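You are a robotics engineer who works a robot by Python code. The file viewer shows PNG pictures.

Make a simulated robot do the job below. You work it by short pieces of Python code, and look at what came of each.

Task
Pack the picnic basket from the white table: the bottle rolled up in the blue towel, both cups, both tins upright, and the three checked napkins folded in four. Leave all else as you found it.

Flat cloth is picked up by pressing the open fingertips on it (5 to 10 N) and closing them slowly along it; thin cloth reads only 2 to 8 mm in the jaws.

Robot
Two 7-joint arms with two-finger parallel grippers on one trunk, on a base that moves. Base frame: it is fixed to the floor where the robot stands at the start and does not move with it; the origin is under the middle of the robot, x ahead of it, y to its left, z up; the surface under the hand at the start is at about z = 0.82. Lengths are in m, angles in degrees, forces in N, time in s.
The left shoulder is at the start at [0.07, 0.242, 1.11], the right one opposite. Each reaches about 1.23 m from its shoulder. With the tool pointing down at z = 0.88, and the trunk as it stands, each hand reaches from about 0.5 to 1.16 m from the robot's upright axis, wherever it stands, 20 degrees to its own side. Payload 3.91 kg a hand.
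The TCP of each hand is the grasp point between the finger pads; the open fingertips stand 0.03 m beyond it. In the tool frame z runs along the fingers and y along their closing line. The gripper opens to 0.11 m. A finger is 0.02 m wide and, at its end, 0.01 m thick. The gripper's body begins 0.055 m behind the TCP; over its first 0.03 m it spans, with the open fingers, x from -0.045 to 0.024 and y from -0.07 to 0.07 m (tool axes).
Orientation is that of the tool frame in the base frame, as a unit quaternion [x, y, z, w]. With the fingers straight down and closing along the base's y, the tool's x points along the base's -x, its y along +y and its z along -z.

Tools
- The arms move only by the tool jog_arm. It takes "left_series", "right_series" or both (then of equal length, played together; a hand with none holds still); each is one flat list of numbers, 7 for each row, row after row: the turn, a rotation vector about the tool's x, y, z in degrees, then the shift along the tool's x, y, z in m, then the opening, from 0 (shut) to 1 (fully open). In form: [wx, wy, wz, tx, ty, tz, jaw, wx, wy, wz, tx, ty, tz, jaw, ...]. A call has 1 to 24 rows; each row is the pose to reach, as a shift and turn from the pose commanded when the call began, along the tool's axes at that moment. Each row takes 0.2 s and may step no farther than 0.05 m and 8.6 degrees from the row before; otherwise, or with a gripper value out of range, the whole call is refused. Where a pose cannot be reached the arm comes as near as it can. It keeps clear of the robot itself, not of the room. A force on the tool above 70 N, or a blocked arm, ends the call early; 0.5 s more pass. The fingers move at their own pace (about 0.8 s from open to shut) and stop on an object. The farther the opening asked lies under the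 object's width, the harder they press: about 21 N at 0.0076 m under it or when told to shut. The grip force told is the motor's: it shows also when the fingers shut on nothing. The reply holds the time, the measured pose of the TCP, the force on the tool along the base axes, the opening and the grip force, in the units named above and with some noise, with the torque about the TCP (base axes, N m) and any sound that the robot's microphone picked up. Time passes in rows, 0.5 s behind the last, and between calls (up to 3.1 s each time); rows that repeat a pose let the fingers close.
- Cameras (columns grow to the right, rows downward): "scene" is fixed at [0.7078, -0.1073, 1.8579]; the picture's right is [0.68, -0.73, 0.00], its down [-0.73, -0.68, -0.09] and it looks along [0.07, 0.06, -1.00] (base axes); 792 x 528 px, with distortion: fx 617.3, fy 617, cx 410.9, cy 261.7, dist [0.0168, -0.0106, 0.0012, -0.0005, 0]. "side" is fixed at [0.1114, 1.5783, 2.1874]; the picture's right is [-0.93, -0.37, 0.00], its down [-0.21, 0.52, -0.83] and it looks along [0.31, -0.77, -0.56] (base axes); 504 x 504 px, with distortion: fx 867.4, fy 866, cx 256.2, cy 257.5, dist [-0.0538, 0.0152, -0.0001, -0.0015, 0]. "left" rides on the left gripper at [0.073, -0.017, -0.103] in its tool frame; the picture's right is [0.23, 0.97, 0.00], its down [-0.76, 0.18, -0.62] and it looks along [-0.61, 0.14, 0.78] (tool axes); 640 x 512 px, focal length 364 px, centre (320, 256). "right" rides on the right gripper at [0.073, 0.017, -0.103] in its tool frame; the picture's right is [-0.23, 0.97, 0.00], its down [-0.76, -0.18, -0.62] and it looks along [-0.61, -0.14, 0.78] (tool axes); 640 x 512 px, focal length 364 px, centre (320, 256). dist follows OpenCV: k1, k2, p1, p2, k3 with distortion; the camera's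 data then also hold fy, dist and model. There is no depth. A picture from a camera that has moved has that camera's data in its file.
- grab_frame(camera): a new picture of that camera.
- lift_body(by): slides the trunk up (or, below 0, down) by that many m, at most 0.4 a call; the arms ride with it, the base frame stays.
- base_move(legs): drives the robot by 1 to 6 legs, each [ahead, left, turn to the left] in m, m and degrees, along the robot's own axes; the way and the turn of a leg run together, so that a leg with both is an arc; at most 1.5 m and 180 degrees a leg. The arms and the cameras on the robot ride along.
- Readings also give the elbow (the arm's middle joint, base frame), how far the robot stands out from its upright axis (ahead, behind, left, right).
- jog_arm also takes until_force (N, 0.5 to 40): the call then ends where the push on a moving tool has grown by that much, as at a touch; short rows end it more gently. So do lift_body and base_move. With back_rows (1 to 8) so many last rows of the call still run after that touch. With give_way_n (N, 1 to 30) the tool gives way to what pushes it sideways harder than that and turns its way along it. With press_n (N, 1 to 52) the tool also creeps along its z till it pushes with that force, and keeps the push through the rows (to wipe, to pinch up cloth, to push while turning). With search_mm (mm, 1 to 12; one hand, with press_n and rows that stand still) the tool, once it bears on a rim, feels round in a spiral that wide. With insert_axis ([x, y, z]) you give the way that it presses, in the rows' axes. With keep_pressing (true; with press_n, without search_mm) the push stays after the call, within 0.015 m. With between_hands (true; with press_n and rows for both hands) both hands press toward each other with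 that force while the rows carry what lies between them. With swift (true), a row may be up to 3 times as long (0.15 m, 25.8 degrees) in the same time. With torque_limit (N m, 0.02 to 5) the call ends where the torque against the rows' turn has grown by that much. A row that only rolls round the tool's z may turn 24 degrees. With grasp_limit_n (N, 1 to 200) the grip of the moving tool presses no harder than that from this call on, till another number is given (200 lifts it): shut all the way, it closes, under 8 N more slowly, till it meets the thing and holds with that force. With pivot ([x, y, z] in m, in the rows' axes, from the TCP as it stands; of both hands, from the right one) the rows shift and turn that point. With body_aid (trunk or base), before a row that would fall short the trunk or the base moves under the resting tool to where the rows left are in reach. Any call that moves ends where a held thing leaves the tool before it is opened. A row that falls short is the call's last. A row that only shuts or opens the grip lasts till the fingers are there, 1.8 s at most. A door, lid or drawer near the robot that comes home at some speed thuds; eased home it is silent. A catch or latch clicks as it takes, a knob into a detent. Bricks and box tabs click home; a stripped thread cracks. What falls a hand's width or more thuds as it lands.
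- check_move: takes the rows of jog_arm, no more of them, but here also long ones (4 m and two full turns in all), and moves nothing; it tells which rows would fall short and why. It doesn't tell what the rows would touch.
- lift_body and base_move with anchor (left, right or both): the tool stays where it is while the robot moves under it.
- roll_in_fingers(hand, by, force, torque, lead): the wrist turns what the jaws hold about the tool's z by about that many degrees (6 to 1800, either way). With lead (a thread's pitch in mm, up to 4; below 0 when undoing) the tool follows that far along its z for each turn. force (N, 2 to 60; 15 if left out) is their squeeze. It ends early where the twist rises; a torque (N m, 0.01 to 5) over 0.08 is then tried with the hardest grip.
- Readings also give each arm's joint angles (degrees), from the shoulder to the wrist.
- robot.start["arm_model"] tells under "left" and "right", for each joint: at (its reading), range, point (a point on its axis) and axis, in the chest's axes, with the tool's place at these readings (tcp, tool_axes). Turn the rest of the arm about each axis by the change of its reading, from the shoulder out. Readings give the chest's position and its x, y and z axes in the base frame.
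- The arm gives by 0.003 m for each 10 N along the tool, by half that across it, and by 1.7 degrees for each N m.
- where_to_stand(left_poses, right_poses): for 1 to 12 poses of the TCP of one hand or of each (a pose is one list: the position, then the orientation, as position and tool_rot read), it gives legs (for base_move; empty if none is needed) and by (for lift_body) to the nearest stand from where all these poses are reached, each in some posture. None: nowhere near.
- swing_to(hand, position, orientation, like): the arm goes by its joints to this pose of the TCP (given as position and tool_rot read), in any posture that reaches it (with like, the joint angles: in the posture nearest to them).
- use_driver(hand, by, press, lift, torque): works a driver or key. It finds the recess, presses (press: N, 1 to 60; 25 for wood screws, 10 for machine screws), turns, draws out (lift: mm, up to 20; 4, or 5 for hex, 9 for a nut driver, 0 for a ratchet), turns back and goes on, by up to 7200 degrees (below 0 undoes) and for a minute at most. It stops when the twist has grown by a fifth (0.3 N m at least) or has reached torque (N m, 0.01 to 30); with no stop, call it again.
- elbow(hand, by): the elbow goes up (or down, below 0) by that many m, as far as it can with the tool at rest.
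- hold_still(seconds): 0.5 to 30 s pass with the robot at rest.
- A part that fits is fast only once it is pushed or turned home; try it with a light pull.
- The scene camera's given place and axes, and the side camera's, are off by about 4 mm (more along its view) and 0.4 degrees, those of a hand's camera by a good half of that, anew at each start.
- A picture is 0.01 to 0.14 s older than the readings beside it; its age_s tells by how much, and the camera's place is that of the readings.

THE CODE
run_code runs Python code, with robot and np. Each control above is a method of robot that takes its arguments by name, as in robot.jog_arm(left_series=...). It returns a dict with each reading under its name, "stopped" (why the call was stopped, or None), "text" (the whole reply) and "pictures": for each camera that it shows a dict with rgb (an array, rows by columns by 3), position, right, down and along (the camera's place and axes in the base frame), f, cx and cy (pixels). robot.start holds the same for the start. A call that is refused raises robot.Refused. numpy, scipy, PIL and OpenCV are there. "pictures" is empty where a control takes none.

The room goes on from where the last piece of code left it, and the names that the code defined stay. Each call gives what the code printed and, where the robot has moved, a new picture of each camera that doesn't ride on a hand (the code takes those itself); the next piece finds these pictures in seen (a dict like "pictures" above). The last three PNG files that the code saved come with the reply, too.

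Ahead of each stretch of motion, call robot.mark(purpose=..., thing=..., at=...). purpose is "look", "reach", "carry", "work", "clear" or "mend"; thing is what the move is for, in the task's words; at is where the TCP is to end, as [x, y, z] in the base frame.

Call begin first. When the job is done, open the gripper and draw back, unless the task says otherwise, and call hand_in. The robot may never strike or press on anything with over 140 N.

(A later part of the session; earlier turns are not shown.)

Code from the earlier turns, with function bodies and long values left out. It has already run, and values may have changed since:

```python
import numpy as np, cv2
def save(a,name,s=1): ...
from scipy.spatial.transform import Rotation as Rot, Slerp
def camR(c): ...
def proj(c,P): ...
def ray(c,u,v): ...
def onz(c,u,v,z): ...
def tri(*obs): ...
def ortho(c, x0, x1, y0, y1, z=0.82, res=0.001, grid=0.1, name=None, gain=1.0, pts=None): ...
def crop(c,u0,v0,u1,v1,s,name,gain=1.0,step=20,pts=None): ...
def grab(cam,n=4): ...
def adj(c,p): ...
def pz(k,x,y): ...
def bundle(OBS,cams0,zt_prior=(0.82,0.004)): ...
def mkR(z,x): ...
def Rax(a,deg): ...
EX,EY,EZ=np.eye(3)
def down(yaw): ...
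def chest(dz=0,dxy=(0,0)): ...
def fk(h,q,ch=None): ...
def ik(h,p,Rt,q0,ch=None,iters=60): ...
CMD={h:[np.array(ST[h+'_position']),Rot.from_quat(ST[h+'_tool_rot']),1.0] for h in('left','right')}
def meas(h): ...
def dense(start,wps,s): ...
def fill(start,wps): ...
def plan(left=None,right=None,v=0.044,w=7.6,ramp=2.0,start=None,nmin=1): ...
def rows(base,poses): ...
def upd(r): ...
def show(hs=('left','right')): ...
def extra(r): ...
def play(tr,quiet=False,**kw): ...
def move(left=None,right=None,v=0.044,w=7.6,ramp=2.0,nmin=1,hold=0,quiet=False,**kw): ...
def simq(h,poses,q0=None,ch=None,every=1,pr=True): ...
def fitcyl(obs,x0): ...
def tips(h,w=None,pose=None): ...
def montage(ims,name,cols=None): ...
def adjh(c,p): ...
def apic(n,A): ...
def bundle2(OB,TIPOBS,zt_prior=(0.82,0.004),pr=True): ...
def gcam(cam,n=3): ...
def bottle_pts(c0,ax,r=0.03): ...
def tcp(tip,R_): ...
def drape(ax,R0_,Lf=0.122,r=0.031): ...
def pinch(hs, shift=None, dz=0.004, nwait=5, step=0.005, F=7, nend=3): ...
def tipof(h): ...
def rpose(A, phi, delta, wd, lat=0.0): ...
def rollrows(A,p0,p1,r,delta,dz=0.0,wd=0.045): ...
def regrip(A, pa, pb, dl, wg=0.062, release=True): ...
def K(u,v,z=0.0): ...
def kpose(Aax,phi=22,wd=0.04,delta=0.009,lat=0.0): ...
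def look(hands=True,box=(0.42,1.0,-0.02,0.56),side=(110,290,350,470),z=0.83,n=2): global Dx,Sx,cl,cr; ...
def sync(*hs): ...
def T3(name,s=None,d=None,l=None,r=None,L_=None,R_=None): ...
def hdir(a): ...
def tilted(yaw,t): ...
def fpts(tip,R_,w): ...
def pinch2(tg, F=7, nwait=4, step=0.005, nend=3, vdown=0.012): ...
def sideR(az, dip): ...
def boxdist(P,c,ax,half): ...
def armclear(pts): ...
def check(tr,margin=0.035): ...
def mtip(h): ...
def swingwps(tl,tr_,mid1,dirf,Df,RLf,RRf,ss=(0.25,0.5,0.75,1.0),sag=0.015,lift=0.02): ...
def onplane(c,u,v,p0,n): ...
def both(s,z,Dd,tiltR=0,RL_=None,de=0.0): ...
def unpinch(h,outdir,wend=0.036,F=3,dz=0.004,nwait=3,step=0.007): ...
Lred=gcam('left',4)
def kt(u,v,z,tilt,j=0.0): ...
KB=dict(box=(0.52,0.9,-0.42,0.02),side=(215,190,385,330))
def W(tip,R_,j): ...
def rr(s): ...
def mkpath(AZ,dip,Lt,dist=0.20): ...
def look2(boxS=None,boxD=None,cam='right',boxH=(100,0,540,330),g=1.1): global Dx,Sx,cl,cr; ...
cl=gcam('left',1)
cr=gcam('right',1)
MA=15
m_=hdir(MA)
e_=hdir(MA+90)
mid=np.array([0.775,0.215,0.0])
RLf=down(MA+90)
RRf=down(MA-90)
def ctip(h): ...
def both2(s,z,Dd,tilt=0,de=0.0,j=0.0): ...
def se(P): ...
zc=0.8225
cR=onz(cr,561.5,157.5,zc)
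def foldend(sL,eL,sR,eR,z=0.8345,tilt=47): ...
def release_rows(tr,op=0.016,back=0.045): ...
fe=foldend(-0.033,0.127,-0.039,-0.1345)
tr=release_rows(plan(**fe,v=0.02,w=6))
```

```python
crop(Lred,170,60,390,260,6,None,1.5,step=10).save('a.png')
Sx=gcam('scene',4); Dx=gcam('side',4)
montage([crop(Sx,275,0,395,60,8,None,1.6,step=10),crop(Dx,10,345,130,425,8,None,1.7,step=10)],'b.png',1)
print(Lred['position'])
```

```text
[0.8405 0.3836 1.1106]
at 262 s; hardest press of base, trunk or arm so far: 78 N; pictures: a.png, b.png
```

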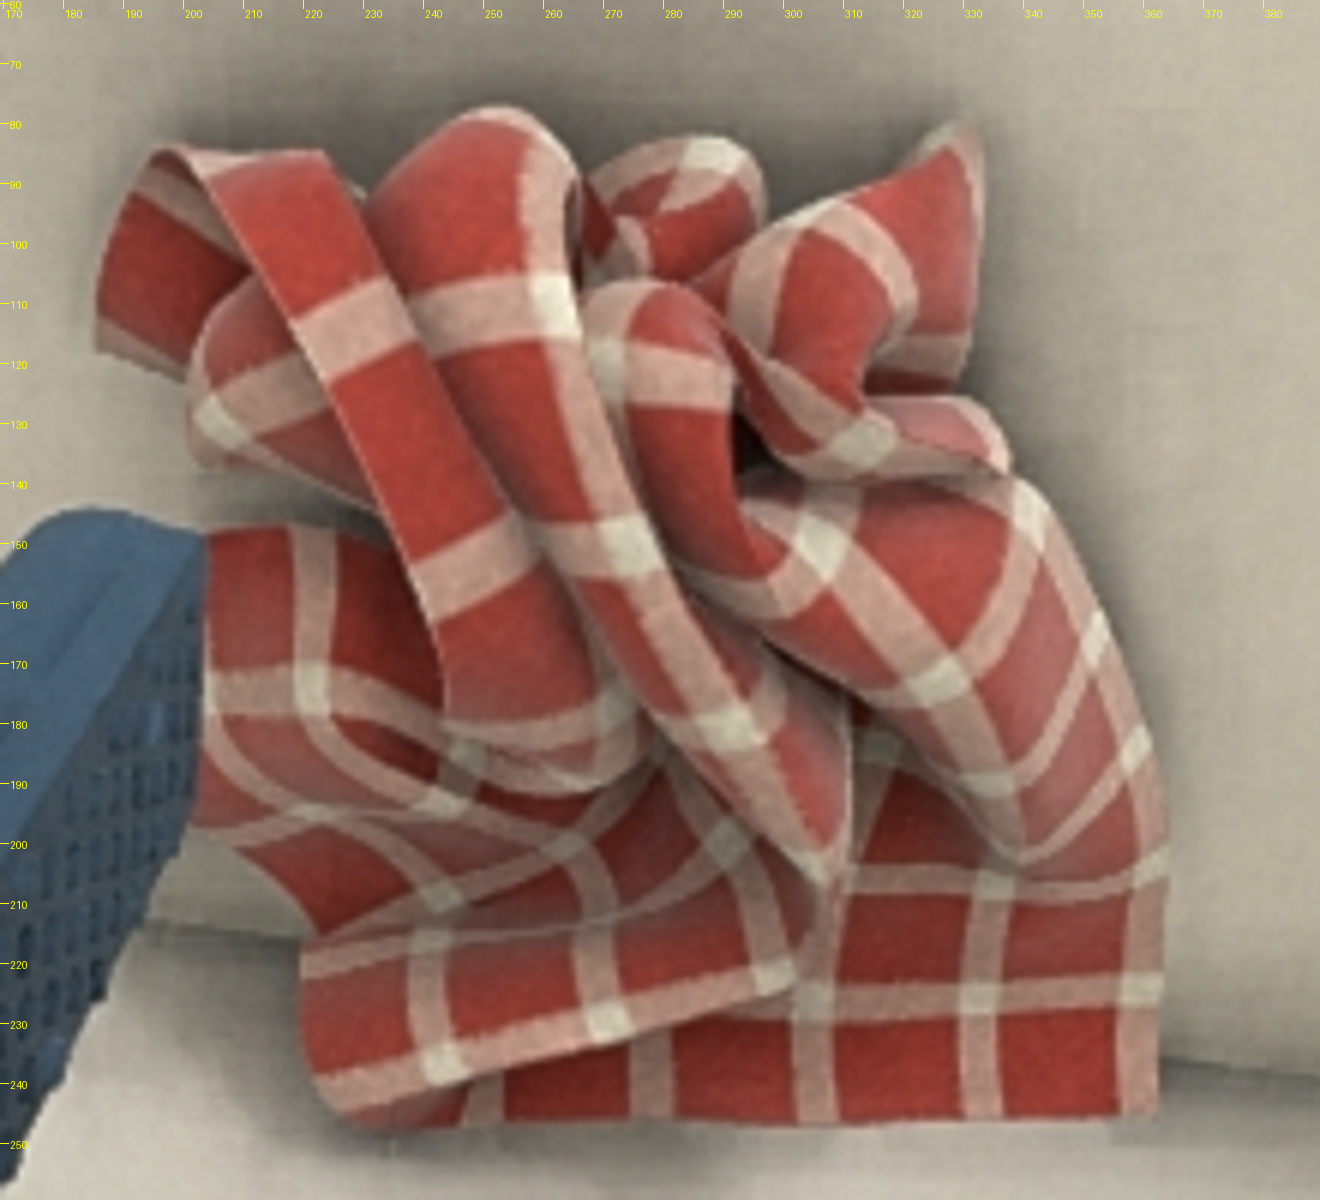

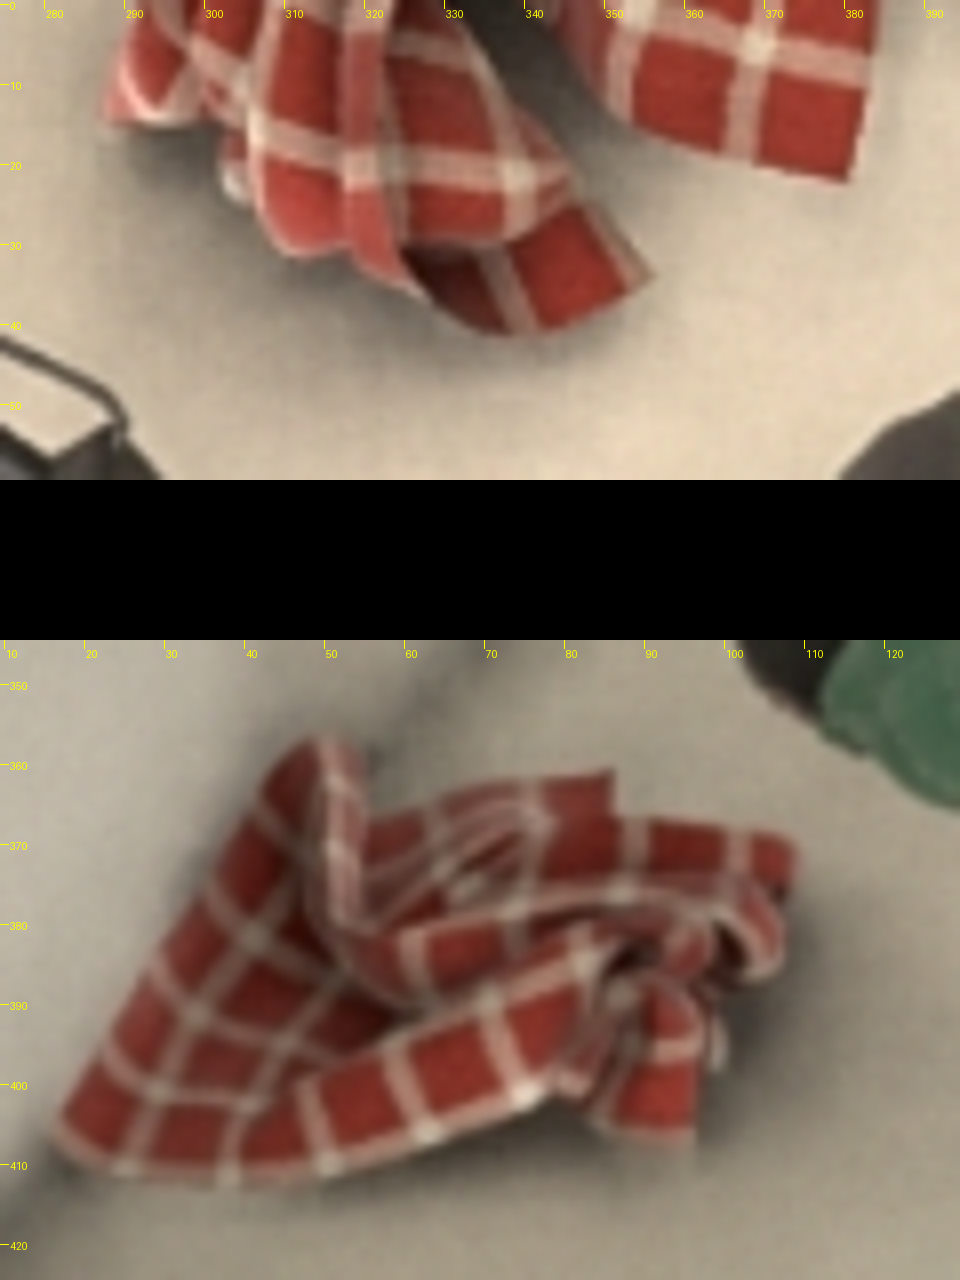

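```python
T3('R1',s=(287,16),d=(96.5,407.5),l=(330,79),L_=Lred)
T3('R1 edgeA stripe',d=(85,405.5),l=(331,117),L_=Lred)
T3('R1 edgeB stripe',d=(97,395.5),l=(309,93),L_=Lred,s=(294,14))
T3('R1 inner',d=(89,396),l=(321,110),L_=Lred)
T3('R1 edgeB 2',d=(93,387),l=(294,104),L_=Lred)
T3('R2',d=(16,405),l=(362,245.5),L_=Lred)
T3('R3',s=(380.5,22.5),d=(86,360.5))
T3('R4',s=(356.3,34),l=(185.5,118),L_=Lred)
T3('R4 stripe',s=(340,41.5),l=(191,90),L_=Lred)
T3('R4 top',s=(326,36),l=(200,85),L_=Lred,d=(108,370))
T3('arch1',s=(323.5,20),l=(221,117),L_=Lred,d=(101,369))
T3('arch2',l=(240,160),L_=Lred,d=(89,367))
T3('ridge a',s=(307,17),l=(262,110),L_=Lred)
T3('wallfold',d=(50,357),l=(225,243),L_=Lred)
```

```text
R1 [0.9593 0.409  0.8221] [[-0.4, 0.3], [0.0, 0.1], [-0.7, 1.1]]
R1 edgeA stripe [0.9846 0.4168 0.8271] [[-0.3, -0.2], [0.1, -1.3]]
R1 edgeB stripe [0.9649 0.3934 0.8421] [[-0.8, 0.1], [-0.0, 0.4], [-2.3, 1.4]]
R1 inner [0.9742 0.4063 0.8481] [[1.1, 0.5], [-0.3, 3.7]]
R1 edgeB 2 [0.9725 0.386  0.857 ] [[2.0, 1.0], [-0.3, 7.3]]
R2 [1.117  0.4842 0.8386] [[0.4, 0.4], [-0.4, 1.0]]
R3 [1.0627 0.2802 0.8224] [[0.2, -0.4], [0.3, 0.1]]
R4 [1.0184 0.2975 0.8212] [[0.0, -0.0], [-0.0, -0.1]]
R4 stripe [0.9871 0.3056 0.8308] [[0.1, -0.3], [-0.2, -0.9]]
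R4 top [0.9727 0.3199 0.8546] [[0.6, -0.7], [1.8, 0.4], [1.9, 4.1]]
arch1 [0.9845 0.3361 0.8677] [[-0.2, 0.4], [0.2, 0.2], [-0.2, 1.7]]
arch2 [1.0046 0.3535 0.8825] [[-0.2, -0.2], [0.1, -0.9]]
ridge a [0.9727 0.3633 0.8627] [[0.1, -0.7], [-0.4, -1.6]]
wallfold [1.1169 0.3424 0.8664] [[-0.0, -0.2], [0.1, -0.3]]
at 262 s; hardest press of base, trunk or arm so far: 78 N; pictures: none, as the robot has not moved
```

```python
ctr=mid+m_*(-0.083)+e_*0.005+EZ*0.826
Rc=down(MA); sR=Slerp([0,1],Rot.concatenate([CMD['right'][1],Rc])); t0=ctip('right')
wr=[W(t0+(ctr-t0)*np.array([.35,.35,0])+EZ*0.025,sR(0.4),0.3),W(t0+(ctr-t0)*np.array([.8,.8,0])+EZ*0.012,sR(0.85),0.41),W(ctr+EZ*0.022,Rc,0.41)]
arch=np.array([0.9965,0.3505,0.872]); RA=down(41); sL=Slerp([0,1],Rot.concatenate([CMD['left'][1],RA])); t0=ctip('left')
wl=[W(t0+np.array([0.07,0.0,0.06]),sL(0.4),0.25),W(arch+np.array([-0.05,0,0.10]),sL(0.85),0.3),W(arch+EZ*0.085,RA,0.3)]
tr=plan(left=wl,right=wr)
check(tr)
robot.mark(purpose='reach',thing='green checked napkin',at=list(map(float,tcp(ctr,Rc))))
r=play(tr)
robot.mark(purpose='work',thing='green checked napkin',at=list(map(float,tcp(ctr,Rc))))
r=pinch2({'right':(ctr,np.zeros(3))},F=8,vdown=0.02,nwait=5)
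look(True,box=(0.55,0.95,0.0,0.42),side=(150,290,320,460),n=2)
```

```text
16 rows; every row is in reach  [left: clear 0.079 from wall at row 15, lowest elbow 1.20, end q[ 106.   34. -113.   62.  -72.   84. -115.]] [right: clear 0.093 from table at row 0, lowest elbow 1.20, end q[ 107.    6. -114.   95.  -74.   67. -113.]]
t=265.7 rows=16 stopped=None :: left joints allow a turn about the tool's z of: [50.0, -290.0] | right joints allow a turn about the tool's z of: [310.0, -60.0] | hardest press of base, trunk or arm so far: 78 N | stops so far: 1
 left: p[0.9963 0.352  0.9861] dcmd[-0.2  1.5 -0.9]mm dR0.5 F[0.3, -0.1, -0.3] T[0.03, 0.03, 0.01] w0.032 g0.0 q[106.4, 35.2, -112.5, 63.8, -73.2, 84.5, -113.9] el[0.517, 0.526, 1.224]
 right: p[0.6917 0.1981 0.8801] dcmd[-1.8341 -0.2476  2.1   ]mm dR0.3 F[-0.4, 0.1, -0.2] T[-0.01, -0.05, 0.01] w0.0451 g0.0 q[108.1, 5.8, -113.7, 96.3, -74.1, 67.1, -111.2] el[0.589, -0.263, 1.262]
t=274.7 rows=15 stopped=None :: right joints allow a turn about the tool's z of: [310.0, -60.0] | hardest press of base, trunk or arm so far: 78 N | stops so far: 1
 right: p[0.6924 0.1981 0.8515] dcmd[0. 0. 0.]mm dR0.0 F[-0.4, 0.9, 7.9] T[0.0, -0.02, 0.0] w0.0032 g4.8 q[106.6, 5.2, -115.2, 95.9, -75.6, 65.1, -111.3] el[0.594, -0.258, 1.247]
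at 275 s; hardest press of base, trunk or arm so far: 78 N; pictures: scene, side, a.png, b.png
```

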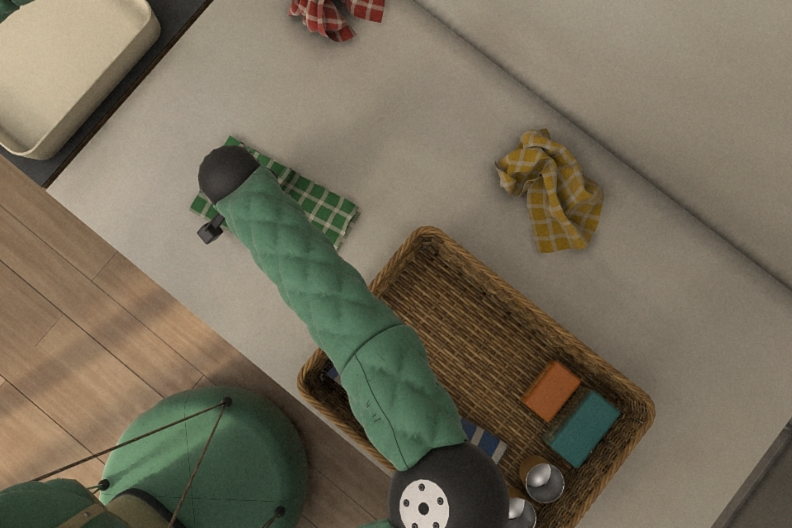

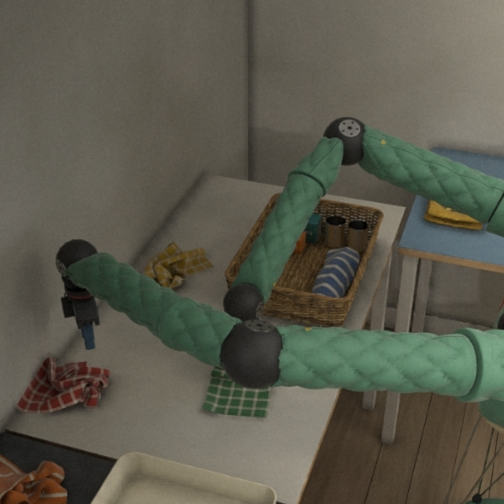

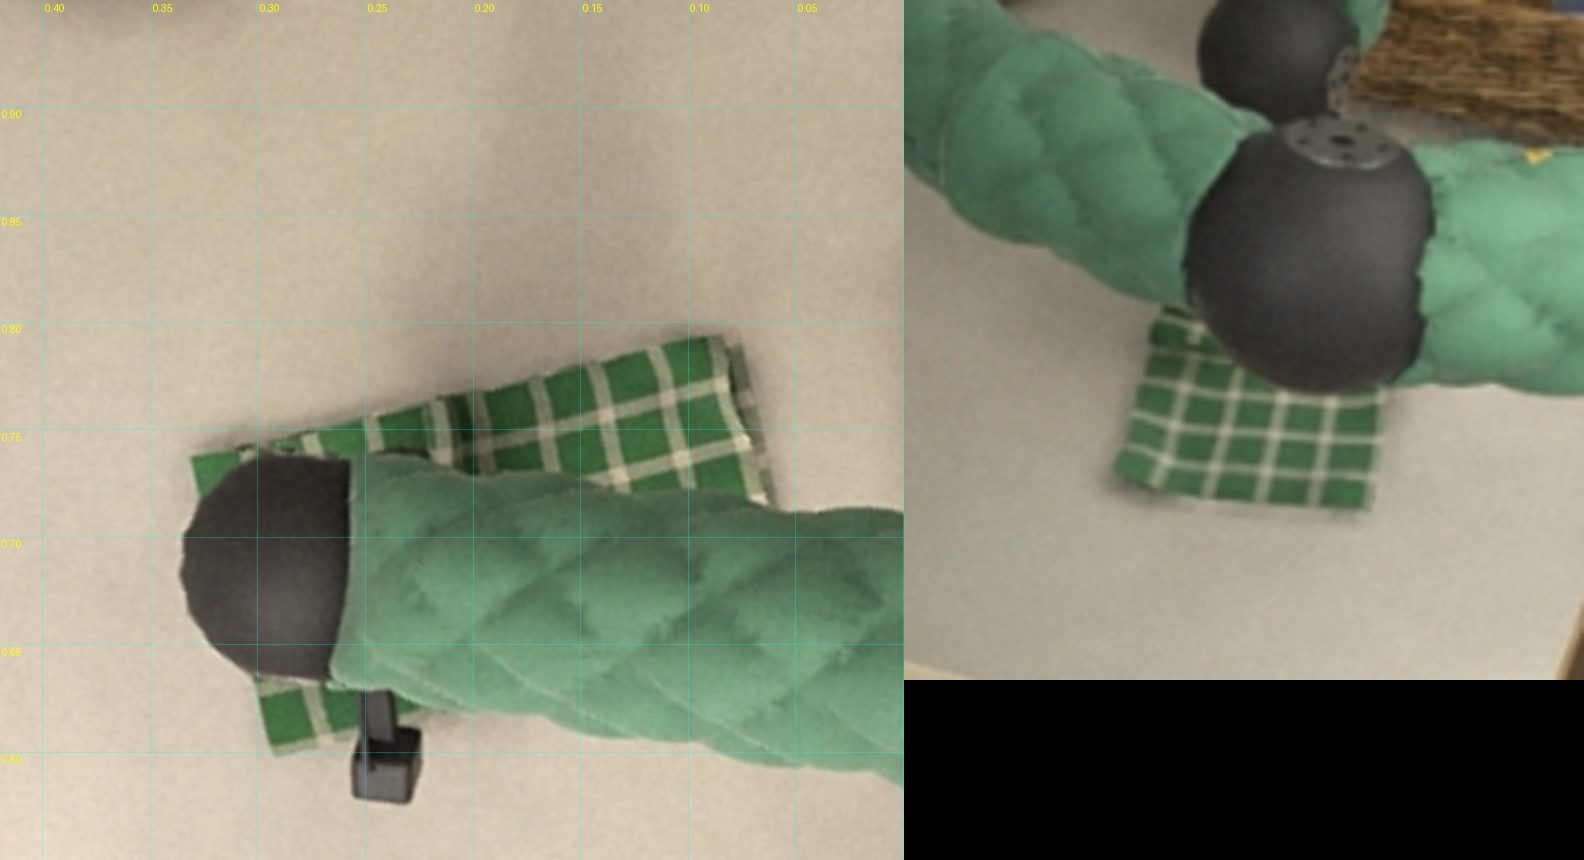

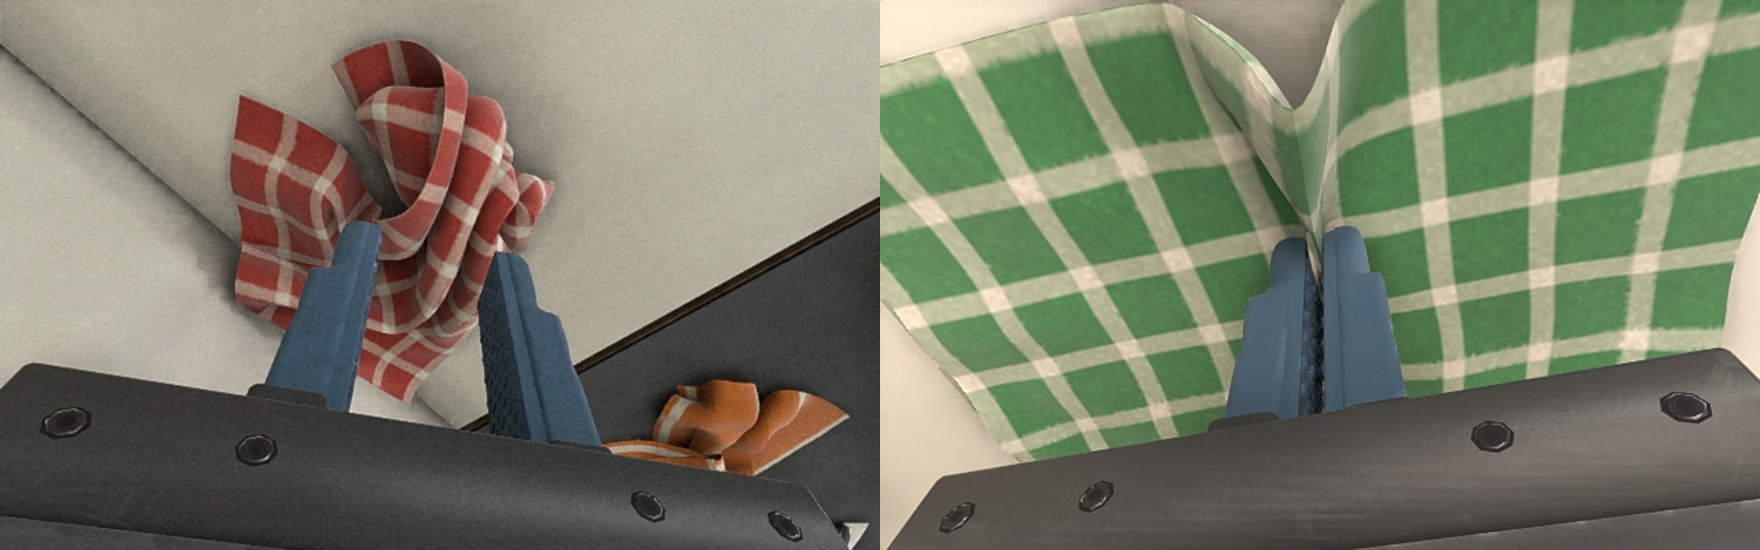

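```python
Lred2=gcam('left',3)
Sx=gcam('scene',4); cr=gcam('right',2)
a=ortho(Sx,0.68,0.83,0.04,0.36,z=0.83,res=0.15/600,grid=0.05,gain=1.5); a.save('a.png')
crop(cr,200,0,420,310,4,None,1.2,step=0).save('b.png')
crop(Lred2,150,10,420,300,4,None,1.5,step=10).save('c.png')
```

```text
at 275 s; hardest press of base, trunk or arm so far: 78 N; pictures: a.png, b.png, c.png
```

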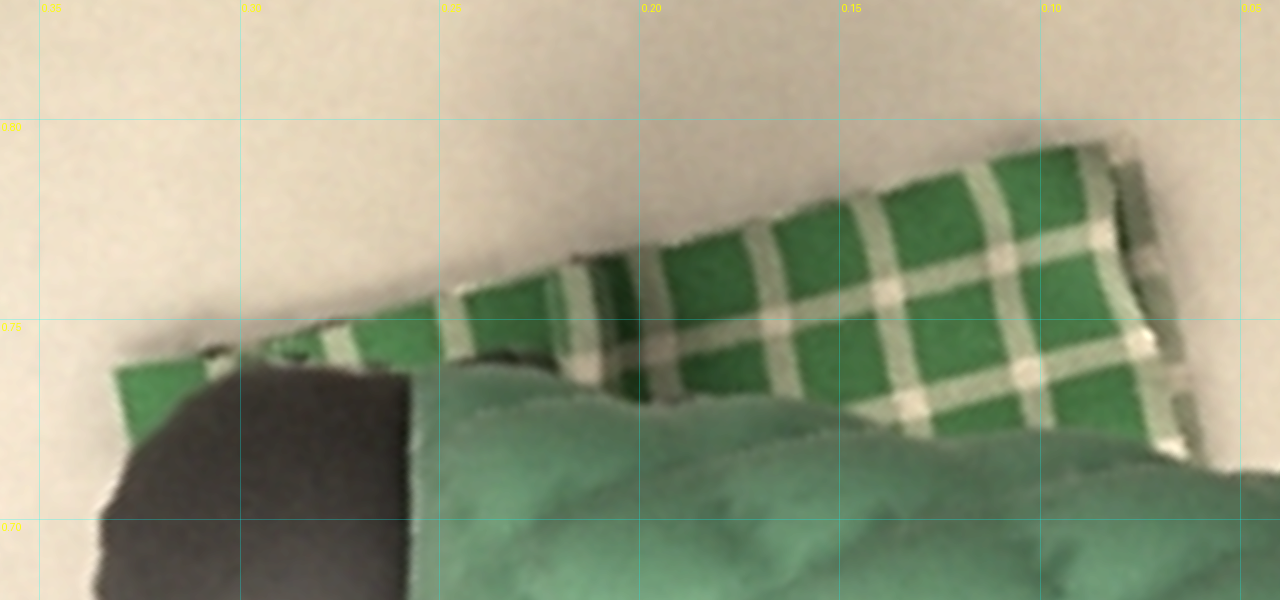

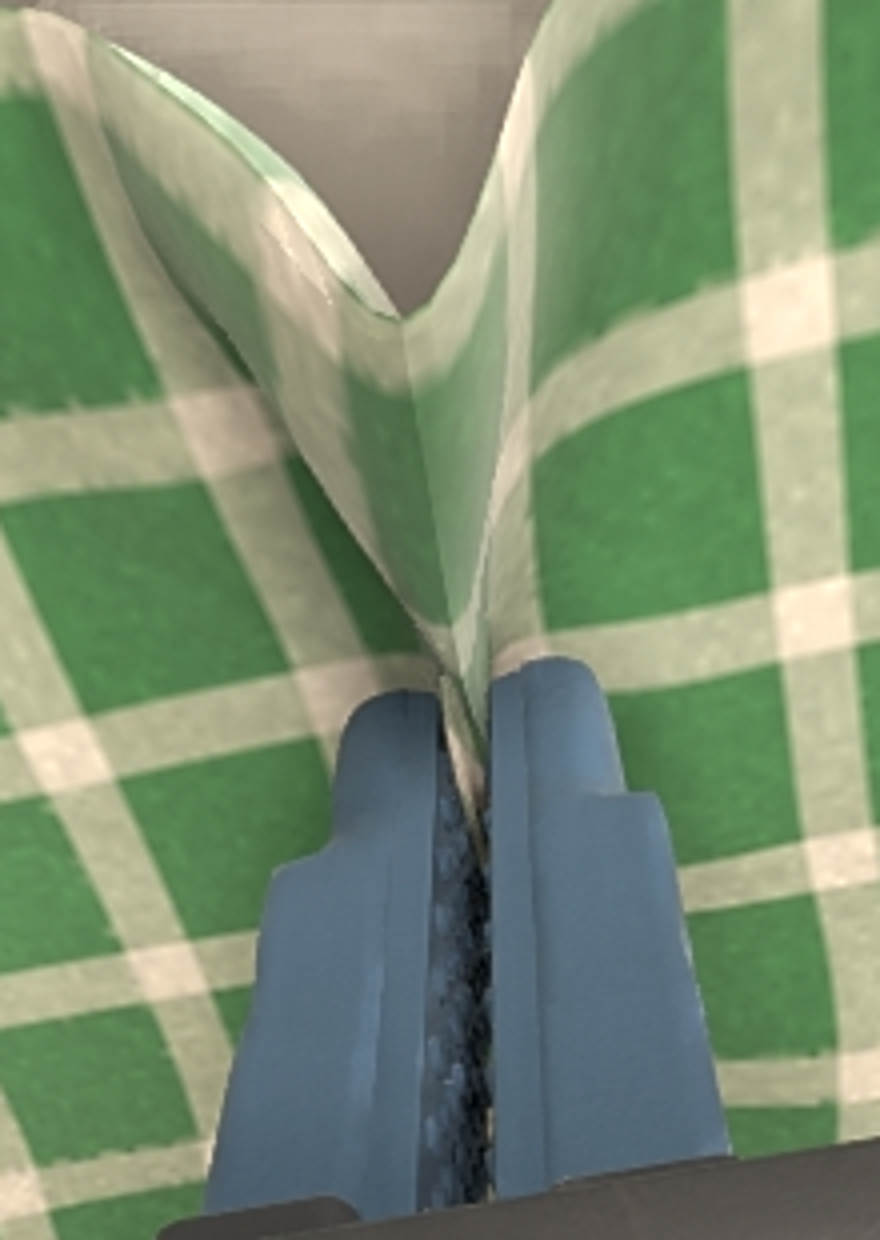

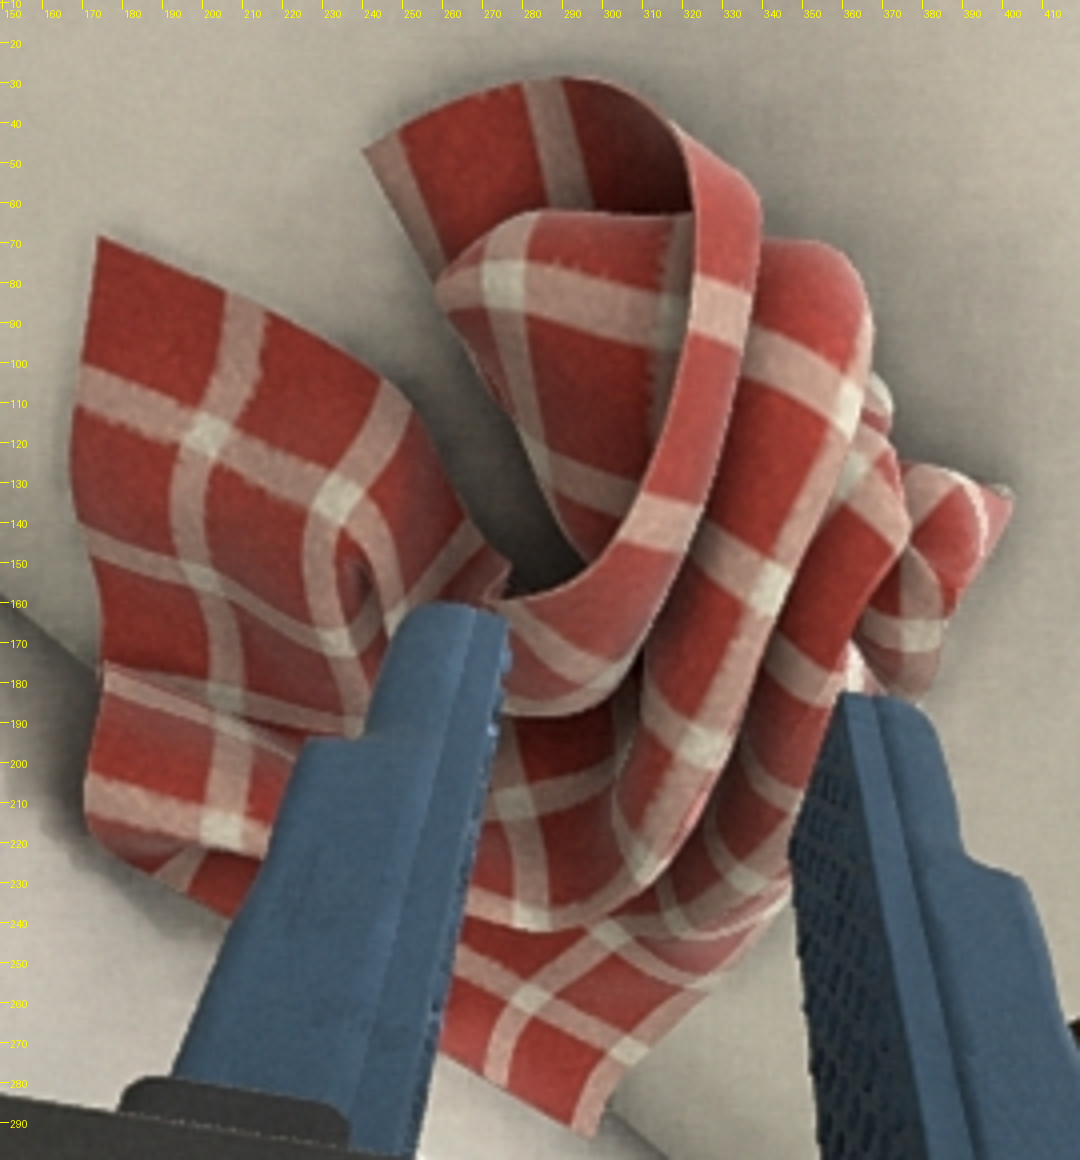

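```python
CMD['right'][1]=Rc
t0=ctip('right')
tr=plan(right=[W(t0+EZ*0.065,Rc,0.0)],v=0.016,ramp=1)
check(tr)
robot.mark(purpose='carry',thing='green checked napkin',at=list(map(float,kt(0.04,0.047,0.018,37)[0])))
r=play(tr)
look(True,box=(0.55,0.95,0.0,0.42),side=(150,290,320,460),n=1)
```

```text
6 rows; every row is in reach  [right: clear 0.116 from table at row 0, lowest elbow 1.24, end q[ 109.    6. -112.   95.  -71.   69. -113.]]
t=276.4 rows=6 stopped=None :: right joints allow a turn about the tool's z of: [250.0, -60.0] | hardest press of base, trunk or arm so far: 78 N | stops so far: 1
 right: p[0.6919 0.1977 0.9124] dcmd[-0.5 -0.4 -4.1]mm dR0.5 F[-0.3, 0.0, -0.1] T[0.0, -0.04, 0.0] w0.0031 g4.3 q[110.1, 6.3, -112.5, 96.5, -72.1, 68.4, -112.4] el[0.583, -0.2679, 1.28]
at 276 s; hardest press of base, trunk or arm so far: 78 N; pictures: scene, side, a.png, b.png
```

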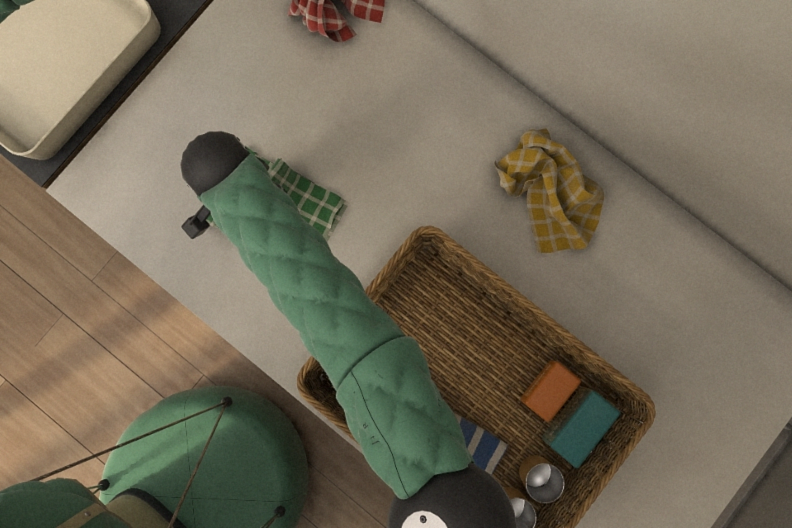

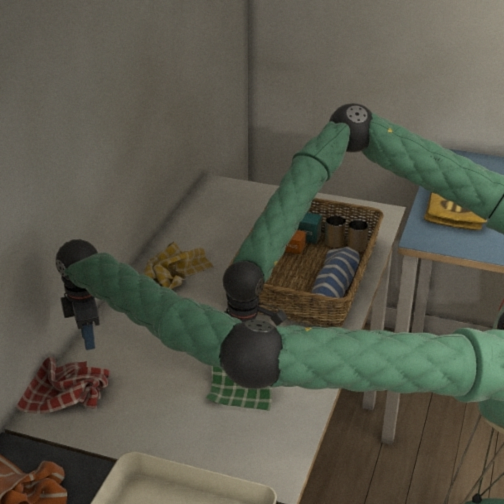

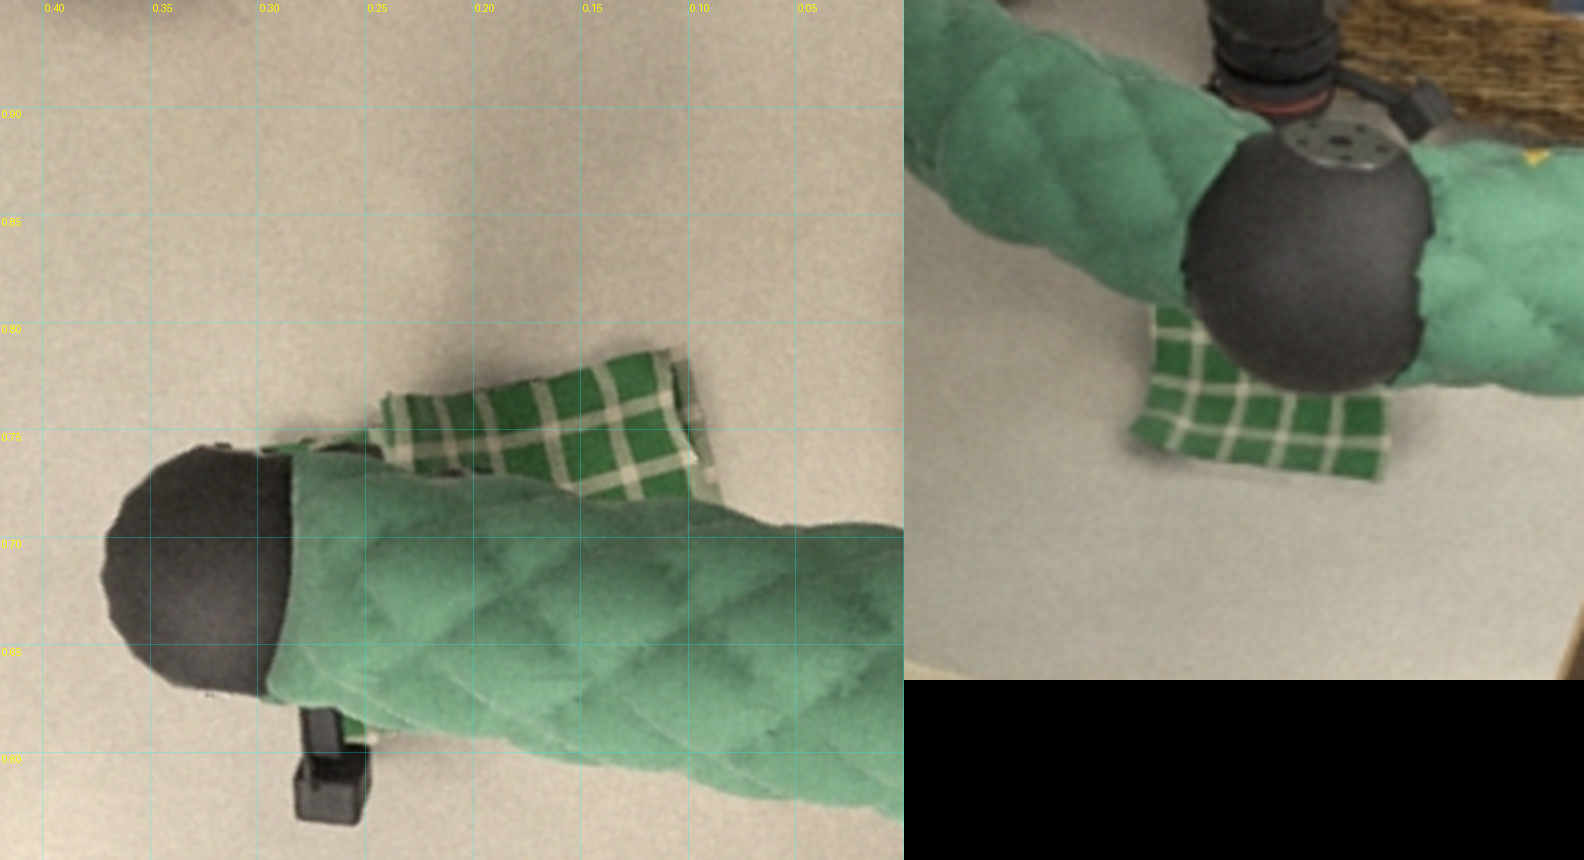

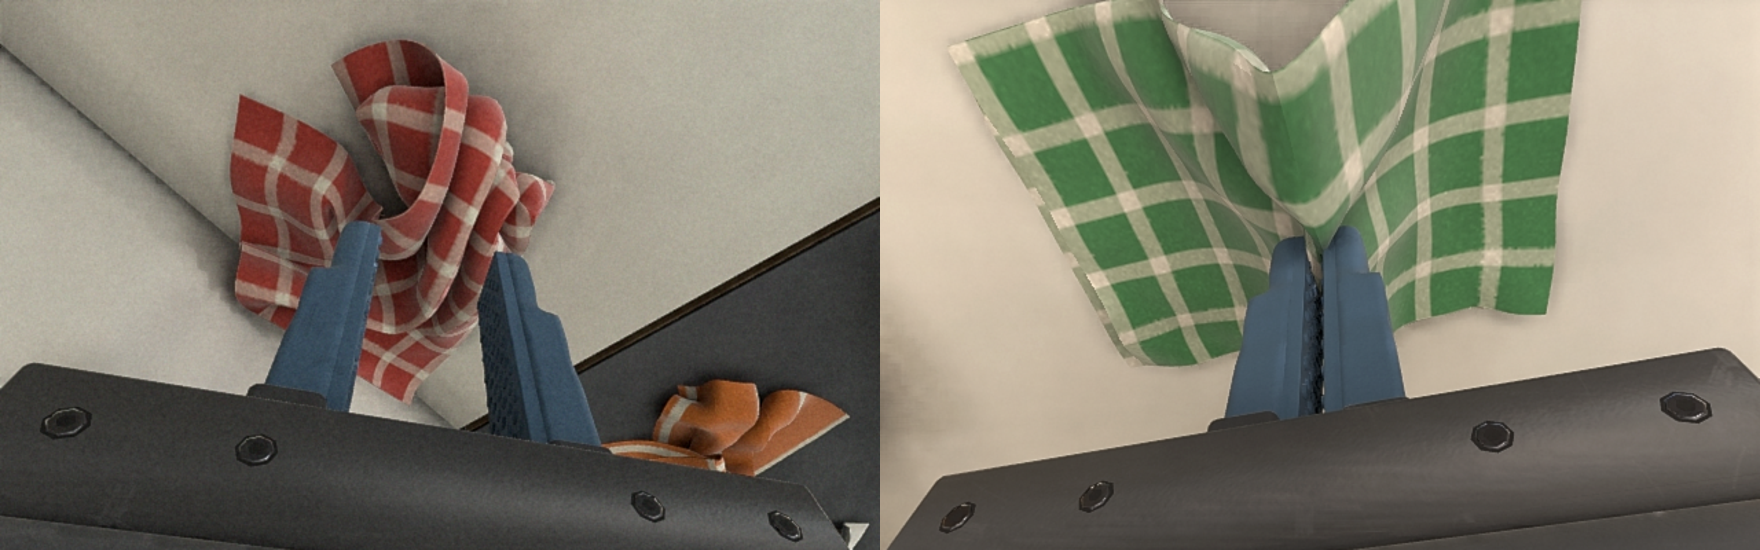

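```python
t0=ctip('right')
wr=[W((t0[0]+0.002,t0[1]-0.005,0.97),Rc,0.0),W((0.705,0.135,1.07),down(10),0.0),kt(0.04,0.255,0.268,0),kt(0.04,0.182,0.235,0),kt(0.04,0.176,0.165,0)]
tr=plan(right=wr,v=0.034,ramp=2.5)
check(tr)
r=play(tr)
look(True,**KB,n=1)
```

```text
18 rows; every row is in reach  [right: clear 0.158 from table at row 0, lowest elbow 1.28, end q[ 118.   34. -114.  107.  -70.   77. -117.]]
t=280.4 rows=18 stopped=None :: right joints allow a turn about the tool's z of: [300.0, -50.0] | hardest press of base, trunk or arm so far: 78 N | stops so far: 1
 right: p[ 0.7231 -0.0793  1.0175] dcmd[ 0.1764 -1.2056 -5.5   ]mm dR0.3 F[-0.5, -0.1, -0.2] T[0.01, -0.06, 0.01] w0.0031 g4.3 q[118.5, 34.2, -113.6, 108.6, -70.3, 76.3, -115.9] el[0.487, -0.518, 1.317]
at 282 s; hardest press of base, trunk or arm so far: 78 N; pictures: scene, side, a.png, b.png
```

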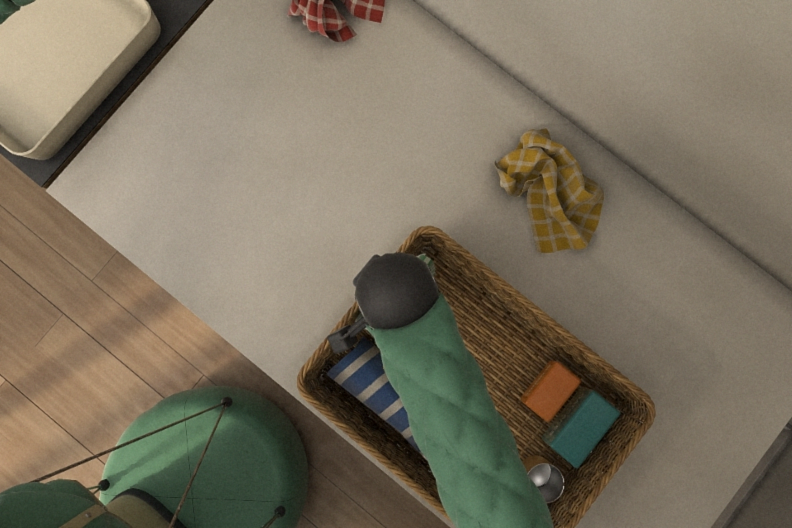

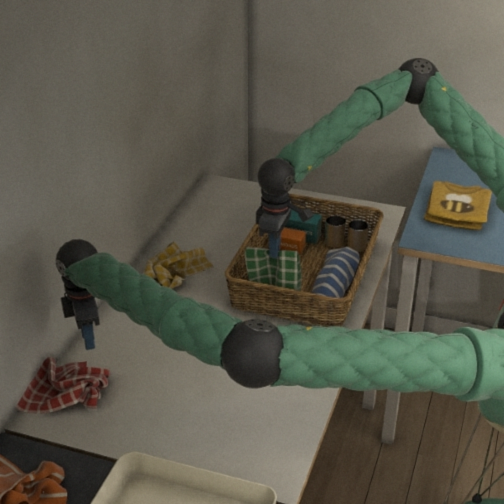

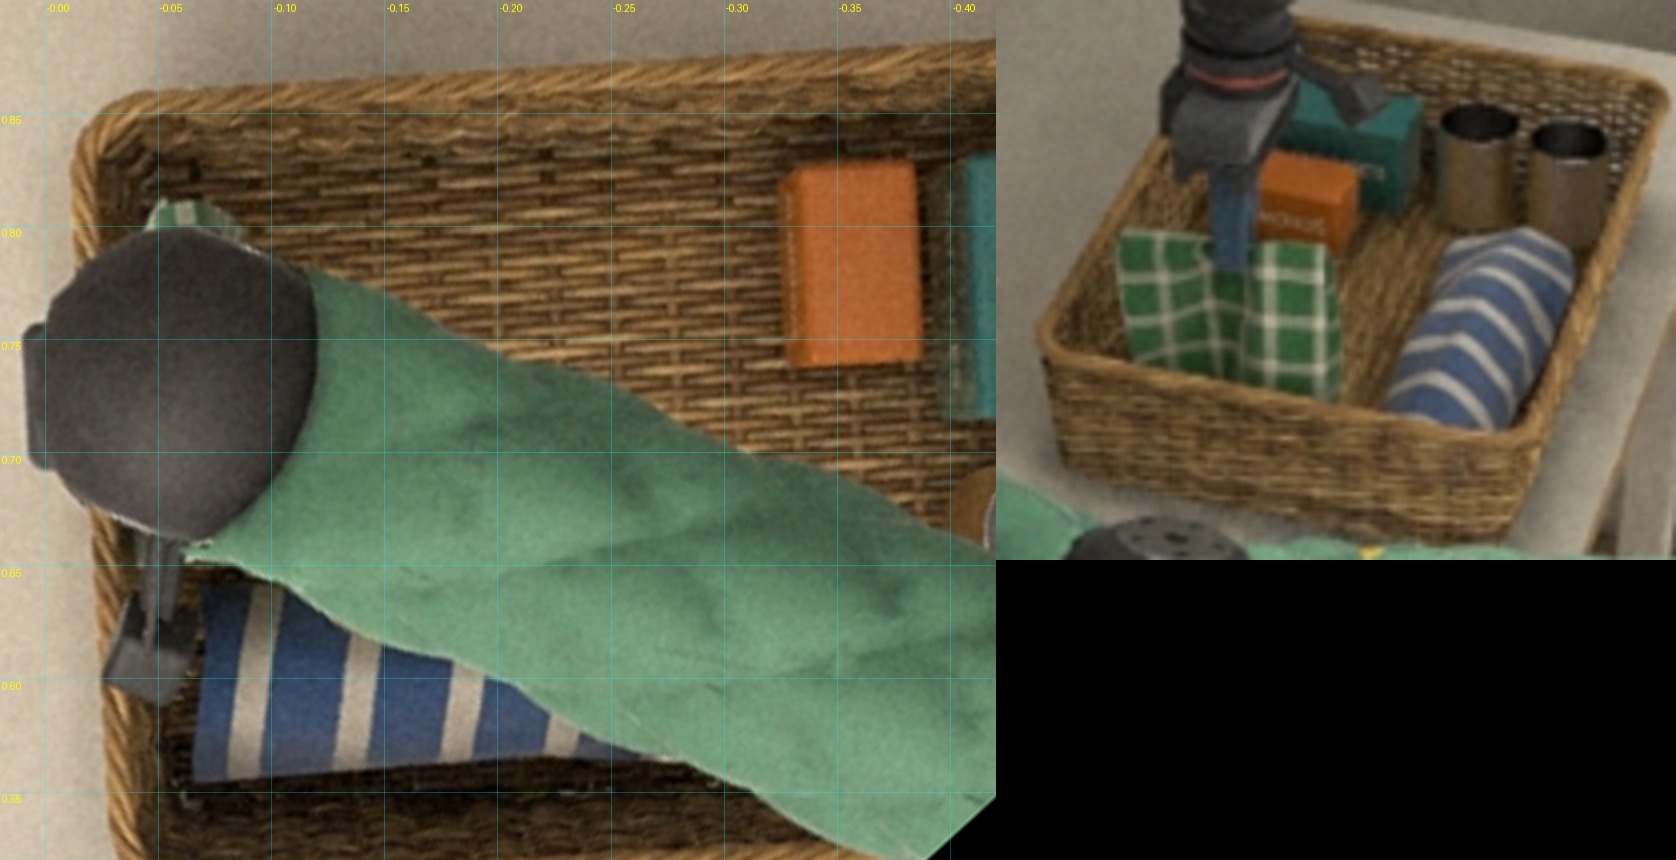

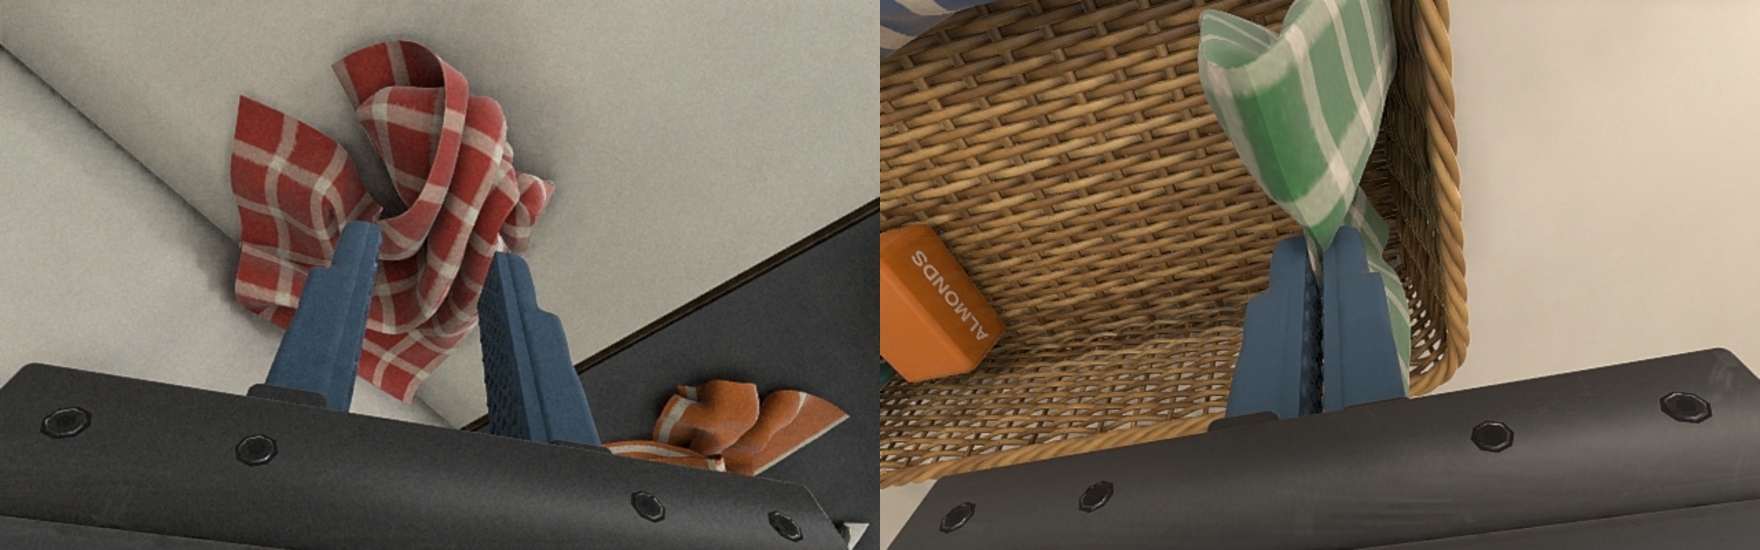

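```python
sync('right')
wr=[kt(0.04,0.174,0.140,3),kt(0.04,0.135,0.106,12),kt(0.04,0.09,0.064,22),kt(0.04,0.05,0.016,29)]
tr=plan(right=wr,v=0.02,w=5)
check(tr,0.025)
r=play(tr)
look(True,**KB,n=2)
```

```text
13 rows; every row is in reach  [right: clear 0.046 from basket at row 12, lowest elbow 1.16, end q[ 101.   55. -111.  108.  -65.   56. -141.]]
t=285.6 rows=13 stopped=None :: right joints allow a turn about the tool's z of: [330.0, -30.0] | hardest press of base, trunk or arm so far: 78 N | stops so far: 1
 right: p[ 0.7318 -0.217   0.8704] dcmd[1.2759 1.433  0.1614]mm dR0.4 F[-0.3, 0.5, -0.4] T[-0.01, -0.05, -0.04] w0.0031 g4.6 q[100.4, 56.0, -110.3, 109.5, -66.2, 55.9, -140.4] el[0.398, -0.671, 1.155]
at 286 s; hardest press of base, trunk or arm so far: 78 N; pictures: scene, side, a.png, b.png
```

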